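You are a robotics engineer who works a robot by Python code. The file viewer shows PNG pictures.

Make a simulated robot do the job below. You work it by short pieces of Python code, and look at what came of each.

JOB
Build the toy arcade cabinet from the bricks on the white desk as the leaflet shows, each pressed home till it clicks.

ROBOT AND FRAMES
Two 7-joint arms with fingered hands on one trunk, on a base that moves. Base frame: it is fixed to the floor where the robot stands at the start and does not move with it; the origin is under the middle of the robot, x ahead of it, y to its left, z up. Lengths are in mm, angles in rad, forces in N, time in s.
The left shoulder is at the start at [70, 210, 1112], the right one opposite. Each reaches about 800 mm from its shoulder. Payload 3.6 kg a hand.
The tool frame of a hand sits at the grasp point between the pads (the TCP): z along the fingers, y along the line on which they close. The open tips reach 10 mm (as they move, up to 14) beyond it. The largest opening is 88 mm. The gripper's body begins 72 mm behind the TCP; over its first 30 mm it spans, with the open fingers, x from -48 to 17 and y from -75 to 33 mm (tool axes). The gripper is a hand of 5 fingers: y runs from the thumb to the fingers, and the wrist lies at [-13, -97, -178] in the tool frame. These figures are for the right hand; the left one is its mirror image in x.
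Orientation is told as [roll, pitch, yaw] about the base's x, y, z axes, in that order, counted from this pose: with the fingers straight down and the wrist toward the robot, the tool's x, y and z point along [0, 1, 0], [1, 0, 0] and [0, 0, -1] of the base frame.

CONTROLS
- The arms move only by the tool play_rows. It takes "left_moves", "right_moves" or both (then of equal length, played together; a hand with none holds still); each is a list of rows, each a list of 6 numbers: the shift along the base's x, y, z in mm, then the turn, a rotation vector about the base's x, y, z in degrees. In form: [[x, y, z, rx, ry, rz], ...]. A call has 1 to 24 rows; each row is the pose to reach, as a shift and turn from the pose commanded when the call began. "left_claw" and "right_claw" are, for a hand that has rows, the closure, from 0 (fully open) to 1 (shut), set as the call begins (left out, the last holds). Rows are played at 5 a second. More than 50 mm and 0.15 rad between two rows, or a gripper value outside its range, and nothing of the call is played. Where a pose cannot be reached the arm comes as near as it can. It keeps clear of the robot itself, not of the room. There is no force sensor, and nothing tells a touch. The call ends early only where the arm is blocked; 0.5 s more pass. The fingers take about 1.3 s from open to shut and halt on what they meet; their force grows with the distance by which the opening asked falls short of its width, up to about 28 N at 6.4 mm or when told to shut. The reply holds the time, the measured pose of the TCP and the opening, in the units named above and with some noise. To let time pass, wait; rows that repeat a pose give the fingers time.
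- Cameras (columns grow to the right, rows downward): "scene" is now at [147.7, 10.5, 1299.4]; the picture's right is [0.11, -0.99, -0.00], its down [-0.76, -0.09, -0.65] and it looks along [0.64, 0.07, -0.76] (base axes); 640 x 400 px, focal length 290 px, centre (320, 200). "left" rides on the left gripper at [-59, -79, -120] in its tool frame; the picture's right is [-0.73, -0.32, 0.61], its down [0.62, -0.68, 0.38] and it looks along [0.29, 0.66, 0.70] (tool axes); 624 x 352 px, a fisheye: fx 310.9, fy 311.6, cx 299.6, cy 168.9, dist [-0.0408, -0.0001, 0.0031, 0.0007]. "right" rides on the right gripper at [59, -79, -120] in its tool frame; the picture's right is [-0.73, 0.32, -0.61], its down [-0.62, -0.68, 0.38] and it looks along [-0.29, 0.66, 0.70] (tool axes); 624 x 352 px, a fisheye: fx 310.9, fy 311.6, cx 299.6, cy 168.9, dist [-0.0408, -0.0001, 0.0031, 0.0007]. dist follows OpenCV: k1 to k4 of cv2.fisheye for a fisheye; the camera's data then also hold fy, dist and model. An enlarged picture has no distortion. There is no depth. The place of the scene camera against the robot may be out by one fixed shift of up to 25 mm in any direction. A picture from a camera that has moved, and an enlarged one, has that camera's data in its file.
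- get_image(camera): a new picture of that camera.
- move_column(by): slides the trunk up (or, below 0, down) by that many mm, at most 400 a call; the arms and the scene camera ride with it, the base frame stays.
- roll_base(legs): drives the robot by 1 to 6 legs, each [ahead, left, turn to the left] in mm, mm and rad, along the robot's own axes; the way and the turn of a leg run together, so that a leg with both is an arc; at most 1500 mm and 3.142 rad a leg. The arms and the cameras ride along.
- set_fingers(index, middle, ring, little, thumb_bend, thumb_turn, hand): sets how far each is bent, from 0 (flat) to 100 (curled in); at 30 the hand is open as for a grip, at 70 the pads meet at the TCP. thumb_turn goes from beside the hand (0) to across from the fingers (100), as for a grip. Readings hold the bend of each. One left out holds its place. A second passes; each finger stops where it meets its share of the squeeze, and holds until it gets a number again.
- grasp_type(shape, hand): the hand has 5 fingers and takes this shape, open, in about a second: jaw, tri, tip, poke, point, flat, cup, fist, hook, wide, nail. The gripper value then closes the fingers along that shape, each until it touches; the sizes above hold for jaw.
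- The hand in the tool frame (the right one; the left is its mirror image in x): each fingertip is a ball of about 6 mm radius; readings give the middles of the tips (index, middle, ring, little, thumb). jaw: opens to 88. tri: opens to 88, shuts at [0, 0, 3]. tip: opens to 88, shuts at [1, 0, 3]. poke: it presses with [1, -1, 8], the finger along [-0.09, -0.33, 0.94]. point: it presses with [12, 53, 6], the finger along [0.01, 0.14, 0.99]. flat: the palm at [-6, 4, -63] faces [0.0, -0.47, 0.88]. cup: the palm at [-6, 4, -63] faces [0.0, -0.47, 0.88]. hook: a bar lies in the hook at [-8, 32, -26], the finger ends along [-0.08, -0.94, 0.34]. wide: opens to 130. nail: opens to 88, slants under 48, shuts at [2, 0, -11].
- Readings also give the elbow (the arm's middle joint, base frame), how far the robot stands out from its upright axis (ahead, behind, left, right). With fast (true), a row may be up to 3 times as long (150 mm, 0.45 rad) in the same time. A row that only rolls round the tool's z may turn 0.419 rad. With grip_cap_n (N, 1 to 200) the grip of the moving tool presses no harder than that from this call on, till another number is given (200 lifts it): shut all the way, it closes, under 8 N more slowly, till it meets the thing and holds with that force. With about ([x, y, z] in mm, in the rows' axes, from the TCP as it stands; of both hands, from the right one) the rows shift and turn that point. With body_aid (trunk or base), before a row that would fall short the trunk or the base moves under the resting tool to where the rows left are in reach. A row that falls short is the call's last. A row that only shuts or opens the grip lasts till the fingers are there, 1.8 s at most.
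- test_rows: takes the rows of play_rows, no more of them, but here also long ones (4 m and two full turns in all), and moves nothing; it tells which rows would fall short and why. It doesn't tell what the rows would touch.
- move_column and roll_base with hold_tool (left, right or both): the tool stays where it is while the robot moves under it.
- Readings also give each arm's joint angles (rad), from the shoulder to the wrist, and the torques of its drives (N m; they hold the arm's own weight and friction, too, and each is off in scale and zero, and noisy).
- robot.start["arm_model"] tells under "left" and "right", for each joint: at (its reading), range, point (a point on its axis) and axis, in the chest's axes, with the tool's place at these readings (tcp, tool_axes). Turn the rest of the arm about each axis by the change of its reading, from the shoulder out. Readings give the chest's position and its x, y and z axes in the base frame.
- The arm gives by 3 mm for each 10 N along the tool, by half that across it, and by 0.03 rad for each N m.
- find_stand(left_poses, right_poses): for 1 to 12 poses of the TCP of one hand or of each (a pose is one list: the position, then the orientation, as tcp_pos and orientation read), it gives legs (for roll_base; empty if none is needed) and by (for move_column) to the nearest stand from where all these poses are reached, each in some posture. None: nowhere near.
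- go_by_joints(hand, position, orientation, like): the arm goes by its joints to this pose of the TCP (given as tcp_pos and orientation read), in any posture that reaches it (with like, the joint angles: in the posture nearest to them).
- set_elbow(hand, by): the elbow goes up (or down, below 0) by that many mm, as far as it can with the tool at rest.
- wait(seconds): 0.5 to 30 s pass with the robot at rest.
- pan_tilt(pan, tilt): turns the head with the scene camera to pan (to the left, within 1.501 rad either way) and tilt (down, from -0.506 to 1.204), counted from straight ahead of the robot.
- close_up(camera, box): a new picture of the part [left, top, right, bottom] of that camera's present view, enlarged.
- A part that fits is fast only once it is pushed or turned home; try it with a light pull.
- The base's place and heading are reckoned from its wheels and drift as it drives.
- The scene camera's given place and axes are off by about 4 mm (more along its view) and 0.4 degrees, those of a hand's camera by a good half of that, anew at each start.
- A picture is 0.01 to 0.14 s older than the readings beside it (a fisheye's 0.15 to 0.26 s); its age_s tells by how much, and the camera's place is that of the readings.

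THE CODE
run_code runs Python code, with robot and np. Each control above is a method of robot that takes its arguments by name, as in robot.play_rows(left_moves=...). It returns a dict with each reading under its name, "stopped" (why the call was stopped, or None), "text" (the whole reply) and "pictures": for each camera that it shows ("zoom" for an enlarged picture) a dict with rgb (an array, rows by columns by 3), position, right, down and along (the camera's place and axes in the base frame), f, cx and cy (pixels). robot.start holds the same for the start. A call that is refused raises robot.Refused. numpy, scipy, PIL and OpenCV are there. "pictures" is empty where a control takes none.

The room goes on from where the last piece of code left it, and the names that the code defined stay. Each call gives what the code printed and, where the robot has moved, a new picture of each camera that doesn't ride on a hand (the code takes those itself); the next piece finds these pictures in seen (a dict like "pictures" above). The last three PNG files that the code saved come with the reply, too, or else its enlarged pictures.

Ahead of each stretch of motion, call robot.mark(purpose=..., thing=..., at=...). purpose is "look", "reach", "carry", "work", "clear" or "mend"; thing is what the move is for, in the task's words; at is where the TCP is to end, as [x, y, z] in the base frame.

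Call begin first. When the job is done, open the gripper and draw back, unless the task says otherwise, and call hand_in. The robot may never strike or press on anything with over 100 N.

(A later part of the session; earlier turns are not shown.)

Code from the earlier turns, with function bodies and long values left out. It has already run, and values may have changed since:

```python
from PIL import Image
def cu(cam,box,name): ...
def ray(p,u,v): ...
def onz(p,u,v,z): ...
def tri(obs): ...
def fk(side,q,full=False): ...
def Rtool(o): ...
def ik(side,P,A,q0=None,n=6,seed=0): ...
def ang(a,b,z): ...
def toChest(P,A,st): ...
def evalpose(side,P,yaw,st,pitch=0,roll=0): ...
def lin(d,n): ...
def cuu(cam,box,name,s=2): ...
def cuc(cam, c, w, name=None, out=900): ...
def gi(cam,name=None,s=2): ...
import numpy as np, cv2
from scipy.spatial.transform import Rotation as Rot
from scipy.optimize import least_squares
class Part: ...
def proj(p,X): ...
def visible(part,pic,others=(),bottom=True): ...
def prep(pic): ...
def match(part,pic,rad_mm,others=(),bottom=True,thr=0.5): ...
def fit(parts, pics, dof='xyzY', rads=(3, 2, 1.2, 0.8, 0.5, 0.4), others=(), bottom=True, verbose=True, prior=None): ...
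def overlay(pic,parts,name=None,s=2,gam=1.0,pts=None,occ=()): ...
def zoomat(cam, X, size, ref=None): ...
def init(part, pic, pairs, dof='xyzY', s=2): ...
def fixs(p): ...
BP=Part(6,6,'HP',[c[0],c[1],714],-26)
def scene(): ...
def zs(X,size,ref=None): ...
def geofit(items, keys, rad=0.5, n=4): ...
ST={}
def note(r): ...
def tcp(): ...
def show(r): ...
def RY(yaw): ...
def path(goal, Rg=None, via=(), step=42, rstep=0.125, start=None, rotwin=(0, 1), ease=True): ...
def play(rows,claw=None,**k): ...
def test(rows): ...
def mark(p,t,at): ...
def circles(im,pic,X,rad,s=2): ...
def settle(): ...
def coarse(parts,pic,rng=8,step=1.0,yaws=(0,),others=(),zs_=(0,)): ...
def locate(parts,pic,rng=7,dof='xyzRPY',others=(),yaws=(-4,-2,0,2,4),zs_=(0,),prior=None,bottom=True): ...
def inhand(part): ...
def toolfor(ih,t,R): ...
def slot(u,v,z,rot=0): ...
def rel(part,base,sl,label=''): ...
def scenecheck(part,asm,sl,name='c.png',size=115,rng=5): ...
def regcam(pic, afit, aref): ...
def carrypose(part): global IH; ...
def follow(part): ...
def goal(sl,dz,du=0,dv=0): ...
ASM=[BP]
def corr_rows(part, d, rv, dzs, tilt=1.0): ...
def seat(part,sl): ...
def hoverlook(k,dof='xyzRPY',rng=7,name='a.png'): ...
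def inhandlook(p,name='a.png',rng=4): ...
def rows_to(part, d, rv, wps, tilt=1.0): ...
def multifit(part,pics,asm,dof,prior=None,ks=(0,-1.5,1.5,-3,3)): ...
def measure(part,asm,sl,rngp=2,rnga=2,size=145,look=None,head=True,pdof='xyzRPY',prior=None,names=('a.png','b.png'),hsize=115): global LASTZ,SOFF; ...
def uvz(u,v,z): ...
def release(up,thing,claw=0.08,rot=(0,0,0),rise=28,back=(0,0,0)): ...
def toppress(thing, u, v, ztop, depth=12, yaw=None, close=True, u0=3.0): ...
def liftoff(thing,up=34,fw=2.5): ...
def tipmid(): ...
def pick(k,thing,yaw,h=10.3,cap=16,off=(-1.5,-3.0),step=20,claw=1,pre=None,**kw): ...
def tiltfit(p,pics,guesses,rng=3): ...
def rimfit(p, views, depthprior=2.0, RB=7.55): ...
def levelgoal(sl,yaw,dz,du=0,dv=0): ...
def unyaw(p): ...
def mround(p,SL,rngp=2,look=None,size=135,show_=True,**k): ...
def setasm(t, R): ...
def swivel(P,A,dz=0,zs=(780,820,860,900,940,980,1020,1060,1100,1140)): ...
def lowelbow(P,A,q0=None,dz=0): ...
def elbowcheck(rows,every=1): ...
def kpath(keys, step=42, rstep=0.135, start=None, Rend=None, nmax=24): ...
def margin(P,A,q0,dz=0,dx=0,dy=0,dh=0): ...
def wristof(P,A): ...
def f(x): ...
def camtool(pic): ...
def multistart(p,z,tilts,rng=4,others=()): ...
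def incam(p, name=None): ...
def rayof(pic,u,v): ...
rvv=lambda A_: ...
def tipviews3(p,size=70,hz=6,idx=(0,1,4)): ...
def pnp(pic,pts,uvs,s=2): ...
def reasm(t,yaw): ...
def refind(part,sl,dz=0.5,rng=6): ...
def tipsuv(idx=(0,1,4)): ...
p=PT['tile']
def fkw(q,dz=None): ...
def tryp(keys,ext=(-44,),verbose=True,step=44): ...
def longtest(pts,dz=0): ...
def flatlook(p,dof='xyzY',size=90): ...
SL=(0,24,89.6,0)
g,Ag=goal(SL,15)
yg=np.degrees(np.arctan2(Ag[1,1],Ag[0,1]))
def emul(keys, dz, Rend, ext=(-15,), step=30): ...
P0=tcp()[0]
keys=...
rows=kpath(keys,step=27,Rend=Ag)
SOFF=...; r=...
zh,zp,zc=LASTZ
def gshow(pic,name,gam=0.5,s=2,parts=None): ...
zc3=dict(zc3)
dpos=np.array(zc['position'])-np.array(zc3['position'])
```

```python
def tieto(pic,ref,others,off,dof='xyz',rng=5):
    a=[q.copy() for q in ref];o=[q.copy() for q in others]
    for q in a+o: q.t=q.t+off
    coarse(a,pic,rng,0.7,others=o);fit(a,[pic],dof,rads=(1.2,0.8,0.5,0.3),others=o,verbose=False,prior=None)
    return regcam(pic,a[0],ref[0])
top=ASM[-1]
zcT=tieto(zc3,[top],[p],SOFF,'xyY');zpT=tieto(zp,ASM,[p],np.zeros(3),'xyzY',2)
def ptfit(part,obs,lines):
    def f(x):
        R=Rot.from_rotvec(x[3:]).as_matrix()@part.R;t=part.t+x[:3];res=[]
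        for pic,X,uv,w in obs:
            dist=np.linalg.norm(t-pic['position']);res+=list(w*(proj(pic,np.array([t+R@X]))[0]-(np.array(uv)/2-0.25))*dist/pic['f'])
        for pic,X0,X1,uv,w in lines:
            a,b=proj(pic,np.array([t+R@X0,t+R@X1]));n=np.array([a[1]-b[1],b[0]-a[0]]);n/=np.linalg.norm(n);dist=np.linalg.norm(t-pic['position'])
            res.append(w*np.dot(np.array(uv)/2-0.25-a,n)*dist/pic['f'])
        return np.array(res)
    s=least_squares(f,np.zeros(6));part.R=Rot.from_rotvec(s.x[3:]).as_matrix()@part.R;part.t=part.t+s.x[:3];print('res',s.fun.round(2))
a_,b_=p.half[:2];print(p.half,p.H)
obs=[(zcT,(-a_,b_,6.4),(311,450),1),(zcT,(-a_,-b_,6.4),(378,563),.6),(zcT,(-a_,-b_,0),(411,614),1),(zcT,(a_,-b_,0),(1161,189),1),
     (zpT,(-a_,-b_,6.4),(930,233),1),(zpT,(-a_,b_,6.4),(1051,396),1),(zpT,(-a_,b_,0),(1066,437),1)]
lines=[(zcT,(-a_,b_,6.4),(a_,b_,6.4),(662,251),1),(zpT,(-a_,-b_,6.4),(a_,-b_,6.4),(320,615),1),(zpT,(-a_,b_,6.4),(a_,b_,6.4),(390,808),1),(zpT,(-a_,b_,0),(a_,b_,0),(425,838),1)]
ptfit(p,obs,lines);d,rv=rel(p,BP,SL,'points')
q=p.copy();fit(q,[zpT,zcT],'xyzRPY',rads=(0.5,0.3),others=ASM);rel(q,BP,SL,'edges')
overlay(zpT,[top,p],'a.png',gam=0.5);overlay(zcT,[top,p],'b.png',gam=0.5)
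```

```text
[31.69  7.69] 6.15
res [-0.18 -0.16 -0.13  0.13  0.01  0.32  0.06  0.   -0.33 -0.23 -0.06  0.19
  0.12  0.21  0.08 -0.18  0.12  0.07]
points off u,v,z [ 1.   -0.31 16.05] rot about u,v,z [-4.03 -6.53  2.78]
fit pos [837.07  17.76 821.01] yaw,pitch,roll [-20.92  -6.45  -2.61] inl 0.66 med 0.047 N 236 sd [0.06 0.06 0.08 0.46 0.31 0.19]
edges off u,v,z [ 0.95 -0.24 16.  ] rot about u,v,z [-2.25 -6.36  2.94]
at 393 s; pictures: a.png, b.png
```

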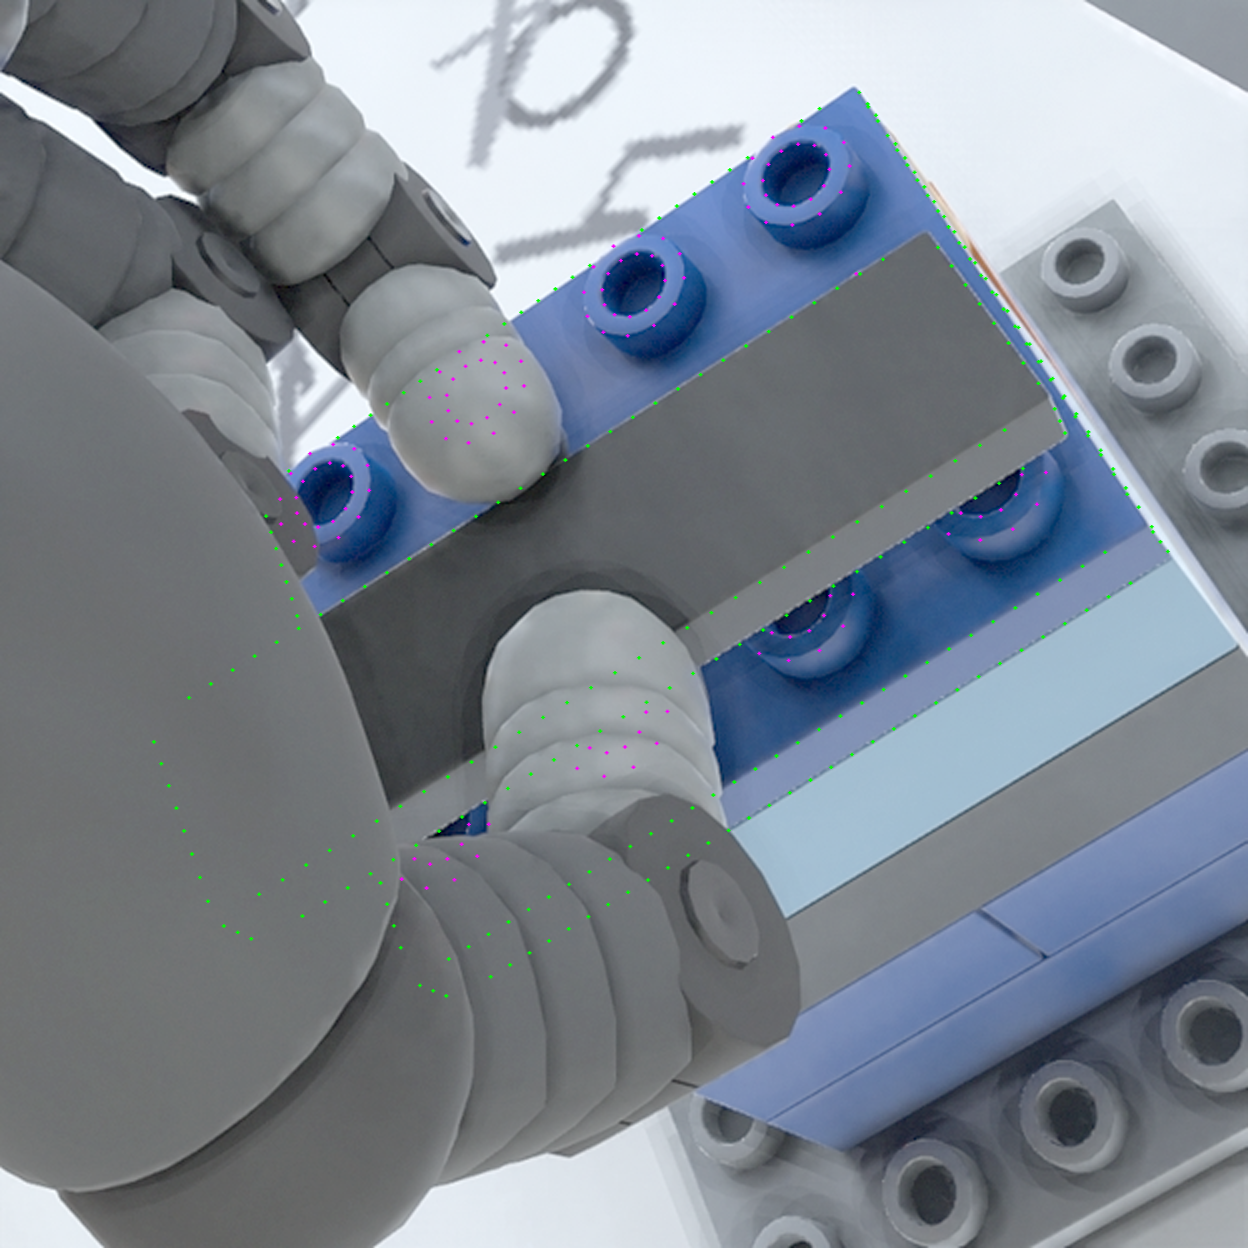

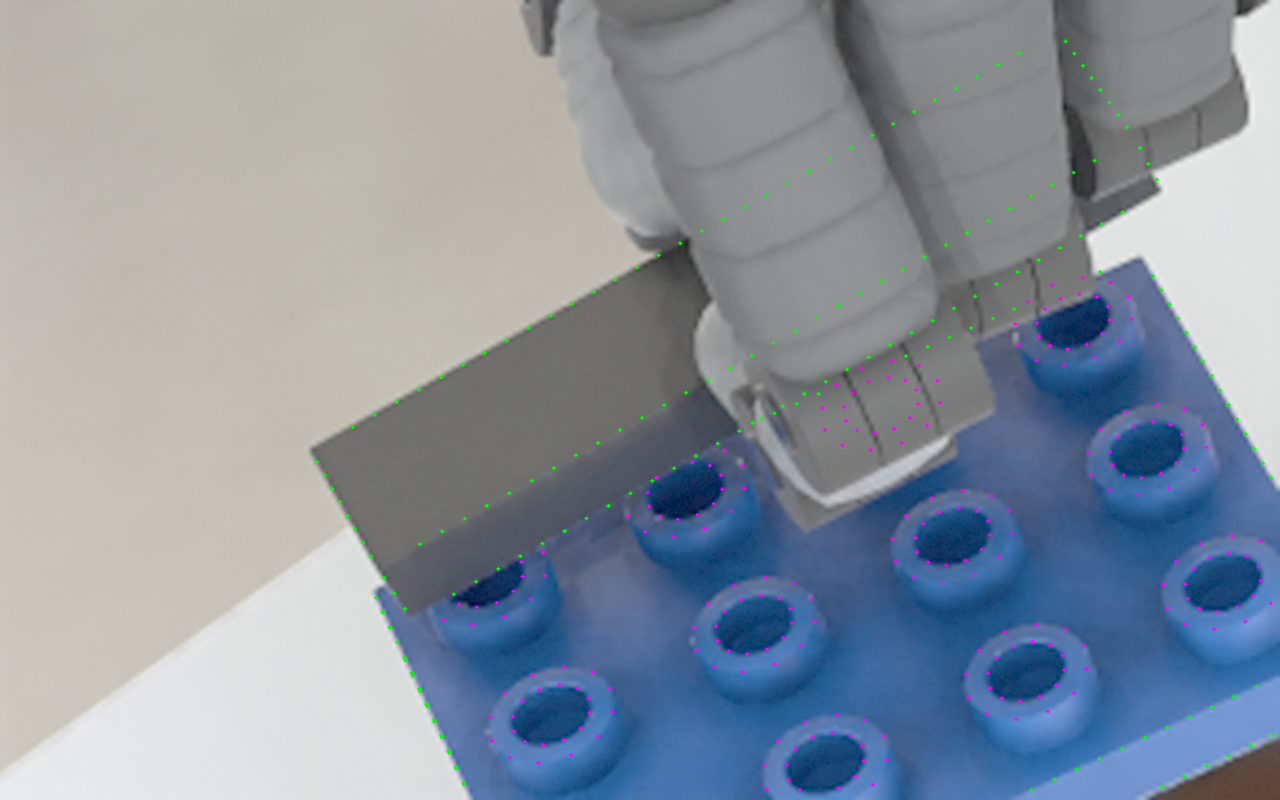

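```python
p.t,p.R=q.t,q.R;d,rv=rel(p,BP,SL)
for pit in (5.0,3.5,2.0):
    rows=rows_to(p,d,np.array([rv[0],-pit,rv[2]]),[(0.7,-0.15,13.5),(0.3,0,10),(0.2,0,7.6),(0.2,0,6.6)])
    for i,f in enumerate((0.35,0.8)): rows[i][3:]=[x*f for x in rows[i][3:]]
    if test(rows+[list(np.array(rows[-1])+[0,0,-6,0,0,0])]): break
print(pit)
carrypose(p);mark('carry','black 1x4 tile',tcp()[0]+rows[-1][:3]);r=play(rows);r=settle();follow(p)
def tilemeasure(part,sl,rng=2):
    global zcT,zpT,SOFF
    H=gi('left');zh=zoomat('left',BP.t+uvz(0,4,66),150,H);a0=BP.t.copy();locate(ASM,zh,rng=rng,others=[part],yaws=(0,))
    zp=zoomat('left',part.t+[0,0,3],88,H);zpT=tieto(zp,ASM,[part],np.zeros(3),'xyzY',1.5)
    zc3=zs(BP.t+SOFF+uvz(0,14,93),80);zcT=tieto(zc3,[ASM[-1]],[part],SOFF,'xyY',4)
    best=None
    for pt in (0,-2.5,2.5,-5):
      for dz in (0,-1.2,1.2):
        q=part.copy();q.R=Rot.from_rotvec(np.radians(pt)*BP.R[:,1]).as_matrix()@q.R;q.t=q.t+[0,0,dz]
        coarse(q,zpT,1.5,0.5,(0,),ASM);fit(q,[zpT,zcT],'xyzRPY',rads=(1.2,0.8),others=ASM,verbose=False);s=fit(q,[zpT,zcT],'xyzRPY',rads=(0.5,0.3),others=ASM,verbose=False)
        sc=s['inl']-s['med']
        if best is None or sc>best[0]: best=(sc,q,s)
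    part.t,part.R=best[1].t,best[1].R;print('inl %.2f med %.3f'%(best[2]['inl'],best[2]['med']))
    overlay(zpT,[ASM[-1],part],'a.png',gam=0.5);overlay(zcT,[ASM[-1],part],'b.png',gam=0.5)
    return rel(part,BP,sl,'=>')
d,rv=tilemeasure(p,SL)
```

```text
off u,v,z [ 0.95 -0.24 16.  ] rot about u,v,z [-2.25 -6.36  2.94]
every row is in reach
left fingertips at the last pose, as now bent (base frame): [[832.0, 4.0, 810.0], [853.0, 7.0, 844.0], [868.0, 2.0, 846.0], [877.0, -3.0, 848.0], [842.0, 26.0, 810.0]]
5.0
stop None tcp [836.2, 14.9, 805.8] [-0.24, 0.019, -2.046] w 10.1 elbow [689.9, 69.5, 1151.5] chest z 1071.5
  q [0.302, 1.901, -0.967, 1.712, 2.37, -1.391, -2.073] tau [3.63, 11.47, 5.71, -2.16, 0.27, -0.35, -0.01]
  tips [[-3.2, 9.8, -11.3], [6.3, -3.2, -48.5], [21.2, -4.9, -53.6], [30.1, -4.8, -57.8], [-3.4, -14.3, -11.3]]
fit pos [827.69  -4.8  715.05] yaw,pitch,roll [-23.9   -0.18  -0.2 ] inl 0.74 med 0.104 N 1062 sd [0.03 0.04 0.13 0.04 0.04 0.04]
inl 0.65 med 0.061
=> off u,v,z [-1.15  0.54  6.17] rot about u,v,z [-0.65 -1.92 -0.16]
at 394 s; pictures: scene, a.png, b.png
```

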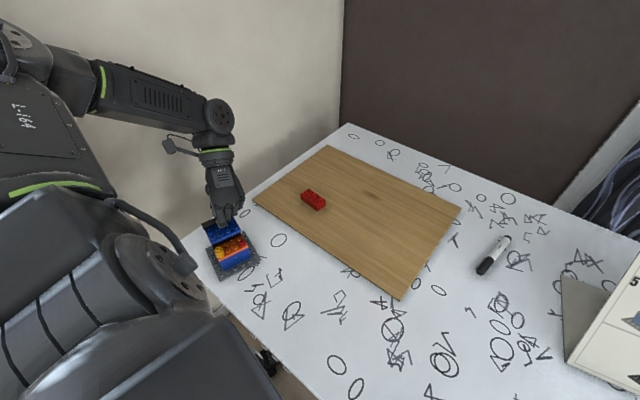

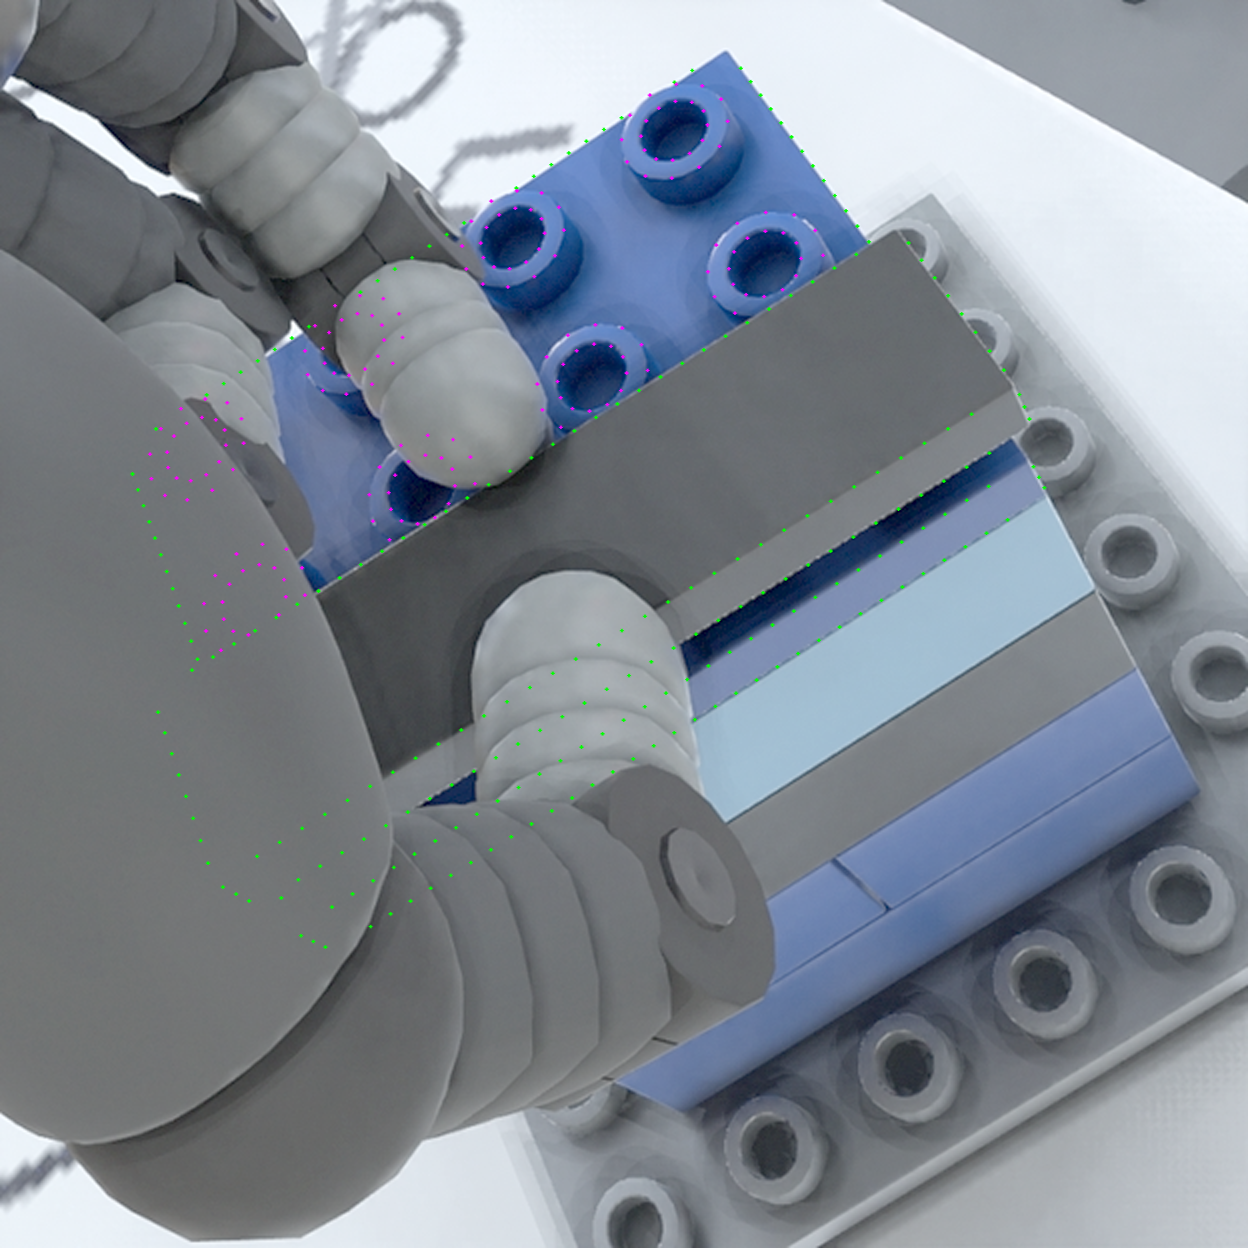

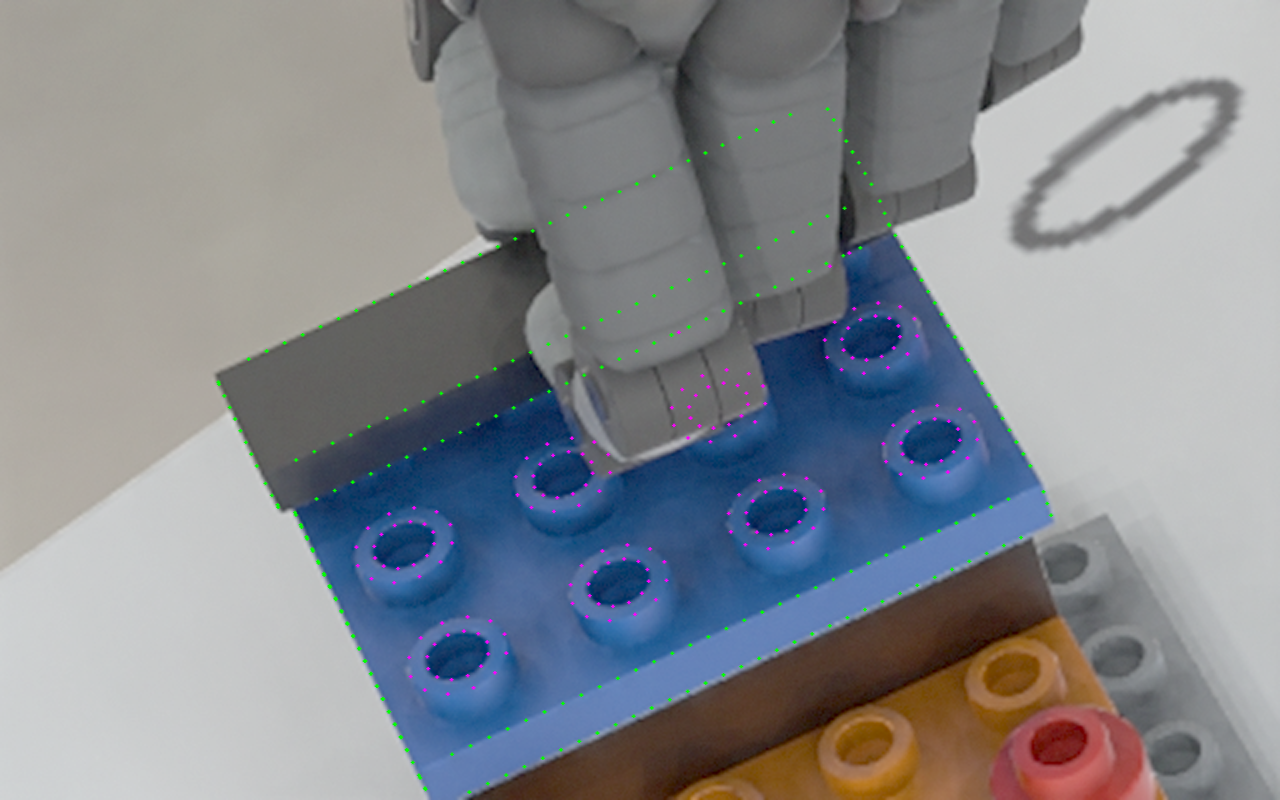

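```python
zp2=tieto(zpT,[ASM[-1]],[p],np.zeros(3),'xy',1.5);q=p.copy();fit(q,[zp2,zcT],'xyzRPY',rads=(0.7,0.5,0.3),others=ASM,verbose=False);d2,rv2=rel(q,BP,SL,'tied to the plate')
d=(d+d2)/2;rv=(rv+rv2)/2
rows=rows_to(p,d,rv*np.array([0.7,0.4,1]),[(-0.2,0.1,6.0),(0.1,0,5.4),(0.1,0,4.3),(0.1,0,2.9)])
if test(rows):
    carrypose(p);mark('work','black 1x4 tile',tcp()[0]+rows[-1][:3]);r=play(rows);r=settle();follow(p)
    d,rv=tilemeasure(p,SL)
    zp2=tieto(zpT,[ASM[-1]],[p],np.zeros(3),'xy',1.5);q=p.copy();fit(q,[zp2,zcT],'xyzRPY',rads=(0.7,0.5,0.3),others=ASM,verbose=False);d2,rv2=rel(q,BP,SL,'tied to the plate')
```

```text
tied to the plate off u,v,z [-1.15  0.58  6.12] rot about u,v,z [-0.67 -1.91 -0.15]
every row is in reach
left fingertips at the last pose, as now bent (base frame): [[833.0, 3.0, 812.0], [855.0, 5.0, 846.0], [869.0, 0.0, 849.0], [879.0, -5.0, 850.0], [843.0, 25.0, 813.0]]
stop None tcp [837.7, 13.4, 802.4] [-0.247, 0.023, -2.04] w 10.2 elbow [696.9, 67.1, 1153.6] chest z 1072.6
  q [0.206, 1.904, -0.911, 1.705, 2.395, -1.36, -2.084] tau [4.53, 11.75, 4.98, -1.74, 0.25, -0.24, -0.03]
  tips [[-3.2, 9.8, -11.3], [6.3, -3.2, -48.5], [21.2, -4.9, -53.6], [30.1, -4.8, -57.8], [-3.4, -14.3, -11.3]]
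fit pos [826.85  -4.93 715.82] yaw,pitch,roll [-23.84  -0.18  -0.15] inl 0.73 med 0.099 N 1094 sd [0.03 0.04 0.12 0.04 0.04 0.04]
inl 0.68 med 0.059
=> off u,v,z [-0.01 -0.13  3.27] rot about u,v,z [-0.87  0.02 -0.05]
tied to the plate off u,v,z [-0.01 -0.11  3.25] rot about u,v,z [-0.87  0.03 -0.05]
at 396 s; pictures: scene, a.png, b.png
```

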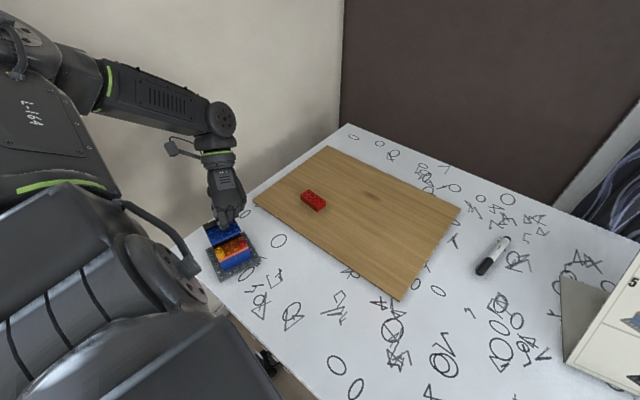

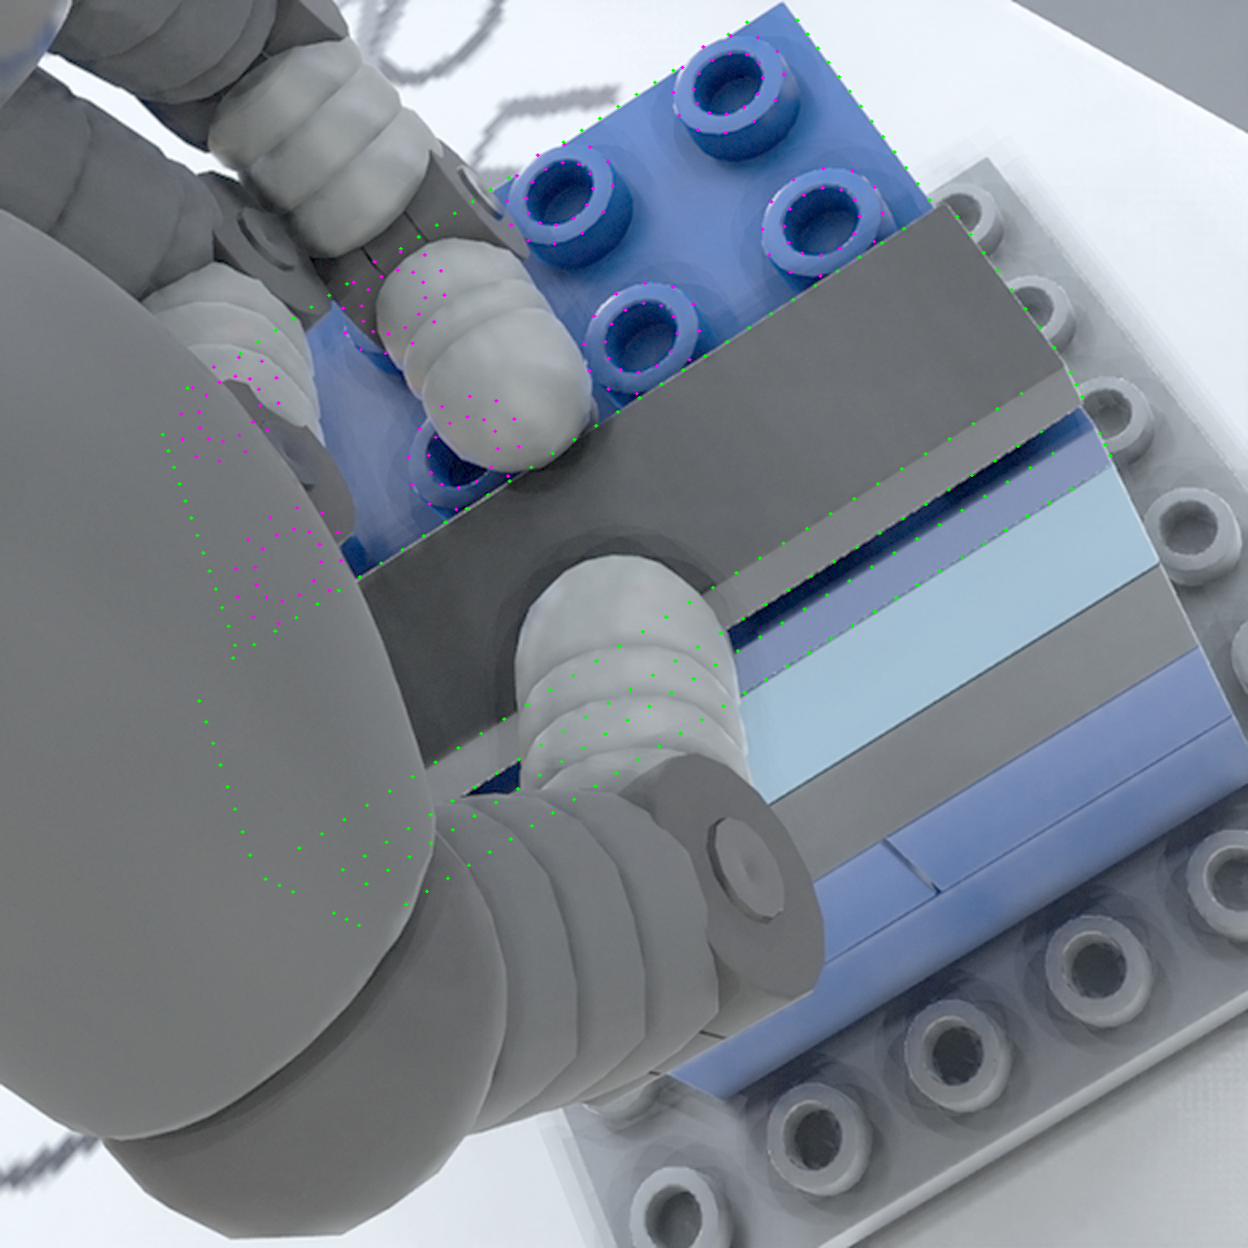

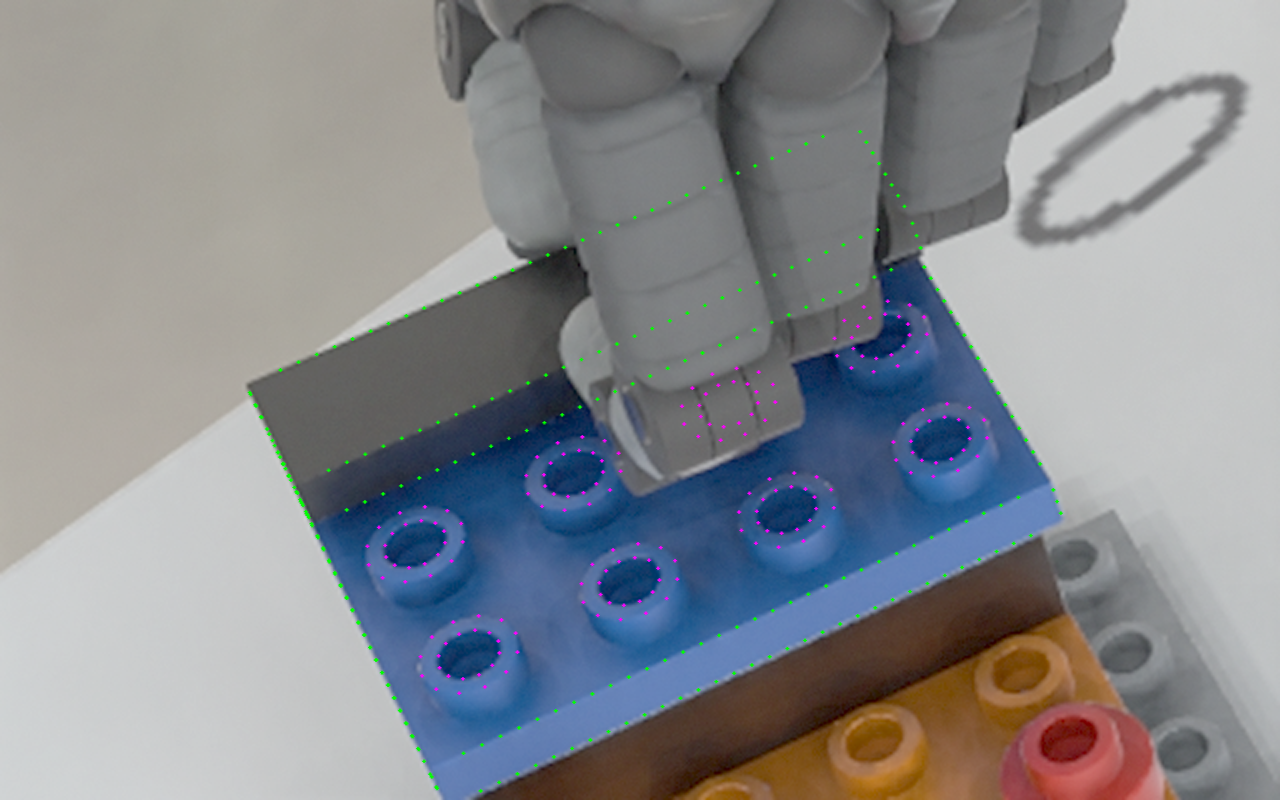

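```python
P,A=tcp();Ag=RY(BP.ypr[0]-90);c=np.array([835.4,16.8,829.]);dd=c-P;rv_=np.degrees(Rot.from_matrix(Ag@A.T).as_rotvec())
rows=[[0,0,0.2,0,0,0],[0,0,0.6,0,0,0],[0,0,3,0,0,0]]+[list(dd*[f,f,g_])+list(rv_*f) for f,g_ in ((0.1,0.35),(0.42,0.68),(0.8,0.92),(1,1))]
if test(rows+[list(dd+[0,0,-22])+list(rv_)]):
    mark('clear','black 1x4 tile',c)
    r=play(rows,claw=0.7)
    mark('reach','black 1x4 tile',c)
    r=note(robot.grasp_type(shape='tri',hand='left'))
    r=play([[0]*6],claw=1,grip_cap_n=28);r=settle();show(r)
    d,rv=tilemeasure(p,SL,3);tipsuv()
```

```text
every row is in reach
left fingertips at the last pose, as now bent (base frame): [[828.0, 8.0, 817.0], [843.0, 15.0, 854.0], [856.0, 11.0, 860.0], [866.0, 7.0, 864.0], [838.0, 30.0, 817.0]]
stop None tcp [835.5, 15.6, 827.8] [-0.005, 0.007, -1.99] w 26.3 elbow [657.6, 61.7, 1190.2] chest z 1072.6
  q [0.393, 2.058, -1.133, 1.785, 2.581, -1.232, -2.33] tau [2.48, 10.76, 5.72, -2.35, 0.32, -0.22, 0.07]
  tips [[-1.5, 19.6, -9.8], [6.9, -3.3, -39.4], [21.3, -6.4, -47.1], [29.8, -7.5, -51.7], [-2.1, -20.2, -12.3]]
stop None tcp [835.5, 15.5, 827.8] [-0.005, 0.007, -1.99] w 2.9 elbow [657.6, 61.7, 1190.2] chest z 1072.6
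  q [0.393, 2.058, -1.133, 1.785, 2.581, -1.232, -2.33] tau [3.05, 11.01, 5.63, -2.06, 0.34, -0.21, 0.04]
  tips [[-7.3, 24.7, 3.7], [7.4, 2.6, 3.7], [20.6, -6.0, -45.7], [29.8, -7.5, -51.7], [-1.6, -3.9, 2.8]]
stop None tcp [835.5, 15.5, 827.8] [-0.005, 0.007, -1.99] w 0.0 elbow [657.6, 61.7, 1190.2] chest z 1072.6
  q [0.393, 2.058, -1.133, 1.785, 2.581, -1.232, -2.33] tau [3.05, 11.1, 5.22, -2.35, 0.41, -0.23, 0.01]
  tips [[-7.0, 16.1, 4.0], [7.4, 2.6, 3.7], [20.6, -6.0, -45.7], [29.8, -7.5, -51.7], [-0.4, -3.0, 3.1]]
fit pos [825.    -3.67 715.32] yaw,pitch,roll [-23.94  -0.21  -0.21] inl 0.84 med 0.096 N 1508 sd [0.03 0.04 0.11 0.03 0.03 0.03]
inl 0.90 med 0.045
=> off u,v,z [0.02 0.02 3.2 ] rot about u,v,z [1.4  0.24 0.01]
tips u,v,z [[-7.2, 7.2, 114.0], [7.2, 20.7, 114.3], [-0.6, 26.3, 115.1]]
at 407 s; pictures: scene, a.png, b.png
```

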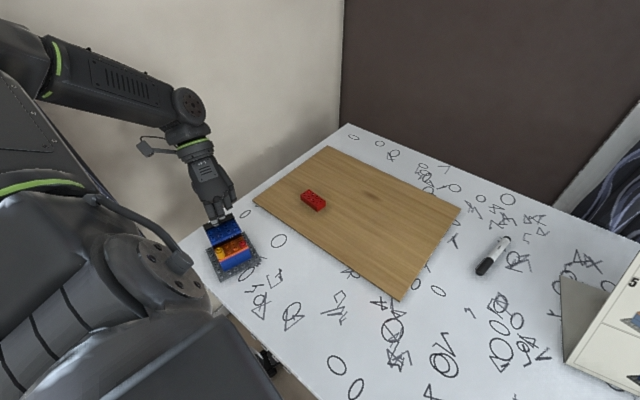

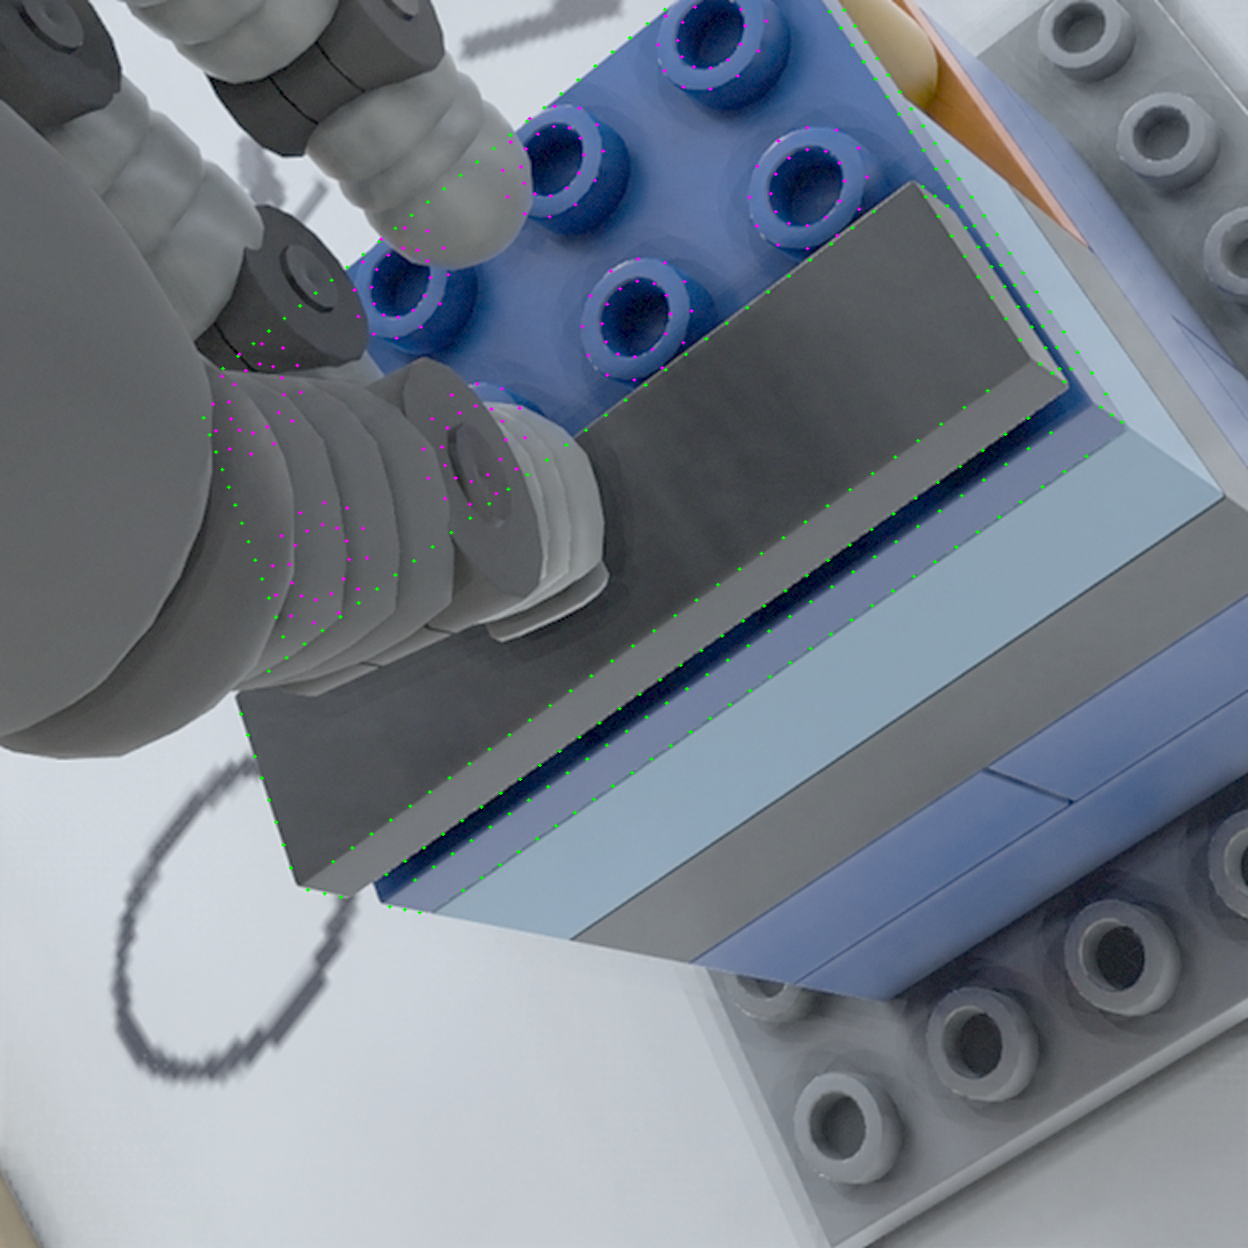

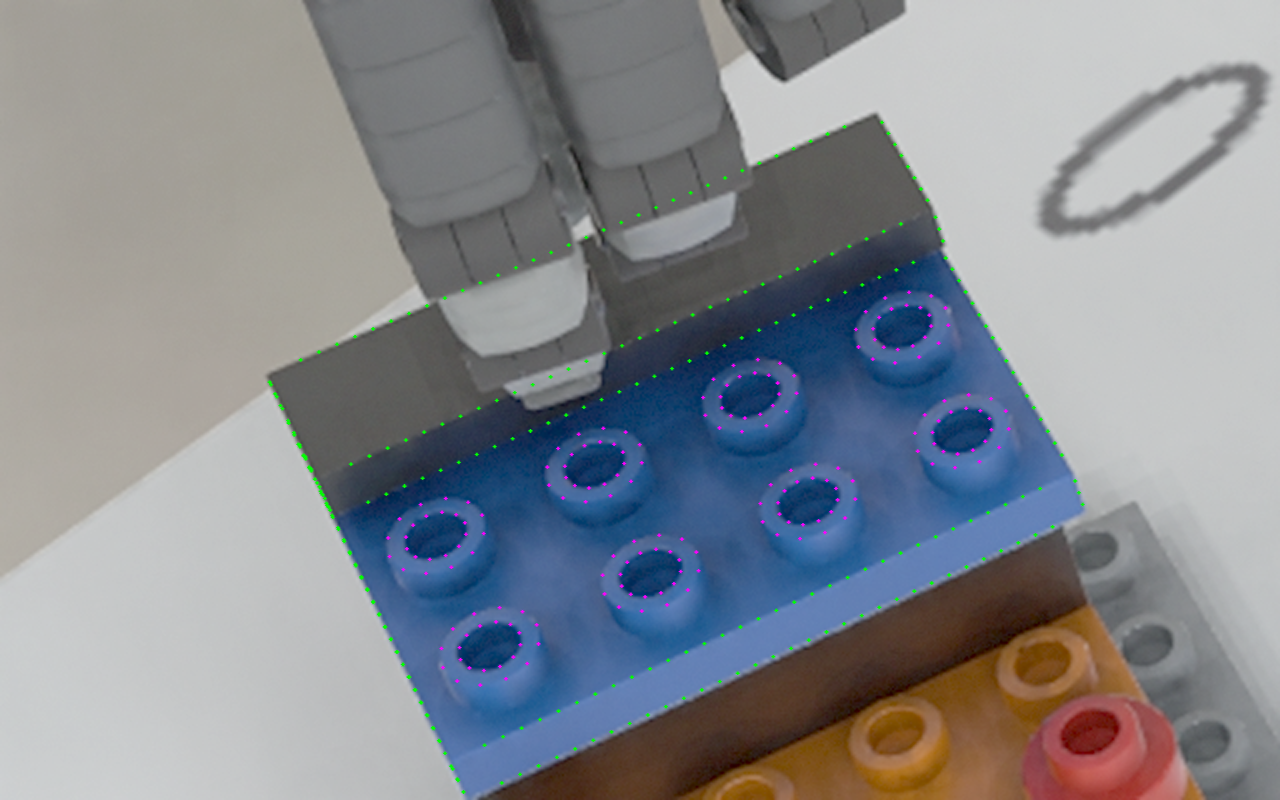

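```python
r=settle();show(r);tipsuv();print(ST['left_bend'])
H=gi('left');z=zoomat('left',p.t+[0,0,10],80,H);gshow(z,'a.png',0.6)
```

```text
stop None tcp [835.5, 15.5, 827.8] [-0.005, 0.007, -1.99] w 0.0 elbow [657.6, 61.7, 1190.2] chest z 1072.6
  q [0.393, 2.058, -1.133, 1.785, 2.581, -1.232, -2.33] tau [2.87, 11.01, 6.0, -2.22, 0.37, -0.22, -0.05]
  tips [[-7.8, 7.3, 3.8], [7.4, 2.6, 3.7], [20.6, -6.0, -45.7], [29.8, -7.5, -51.7], [-0.4, -3.0, 3.1]]
tips u,v,z [[-8.0, 16.0, 114.3], [7.2, 20.7, 114.3], [-0.5, 26.3, 115.1]]
[68.0, 71.0, 95.0, 96.0, 70.0, 100.0]
at 408 s; pictures: scene, a.png
```

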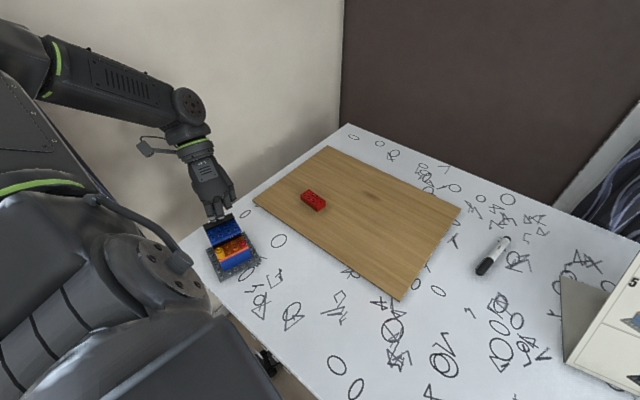

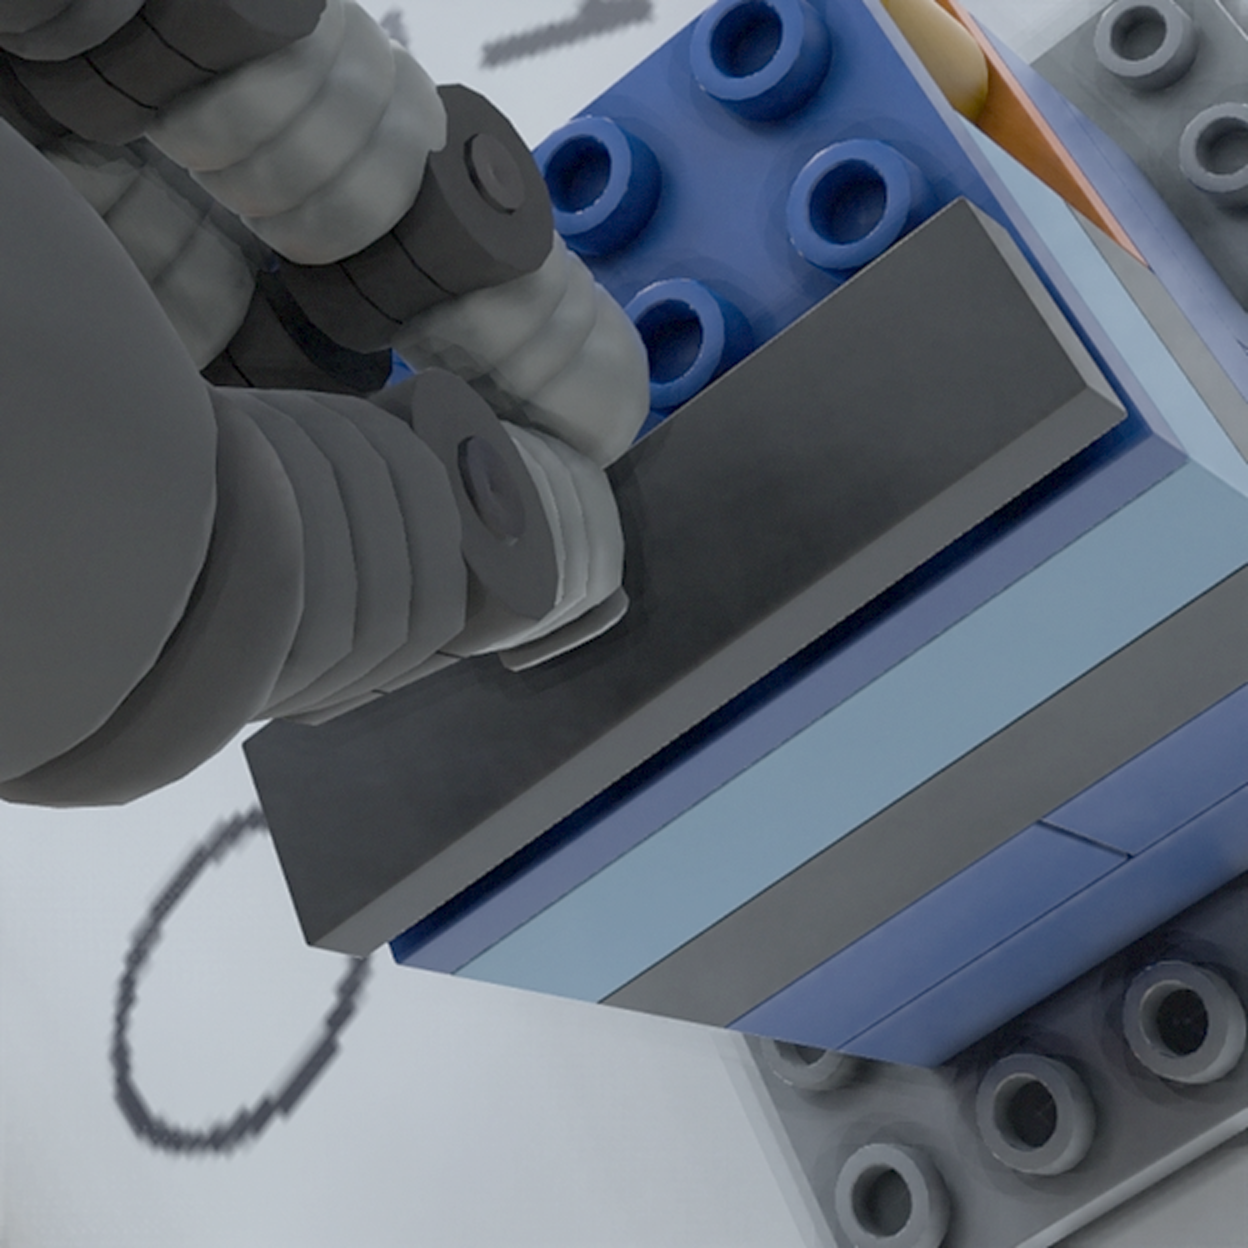

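```python
r=note(robot.wait(seconds=1.5));show(r);tipsuv();print(ST['left_bend'])
H=gi('left');z=zoomat('left',p.t+[0,0,10],80,H);gshow(z,'a.png',0.6)
```

```text
stop None tcp [835.5, 15.5, 827.8] [-0.005, 0.007, -1.99] w 0.0 elbow [657.6, 61.7, 1190.2] chest z 1072.6
  q [0.393, 2.058, -1.133, 1.785, 2.581, -1.232, -2.33] tau [2.73, 10.9, 5.39, -2.49, 0.38, -0.2, -0.02]
  tips [[-5.1, -0.2, -0.4], [9.1, -9.9, -4.3], [20.7, -4.1, -55.2], [30.7, -4.6, -58.4], [-0.3, 16.2, -6.2]]
tips u,v,z [[-5.2, 23.5, 118.5], [9.0, 33.1, 122.4], [-0.4, 7.0, 124.1]]
[73.0, 76.0, 100.0, 100.0, 75.0, 100.0]
at 409 s; pictures: scene, a.png
```

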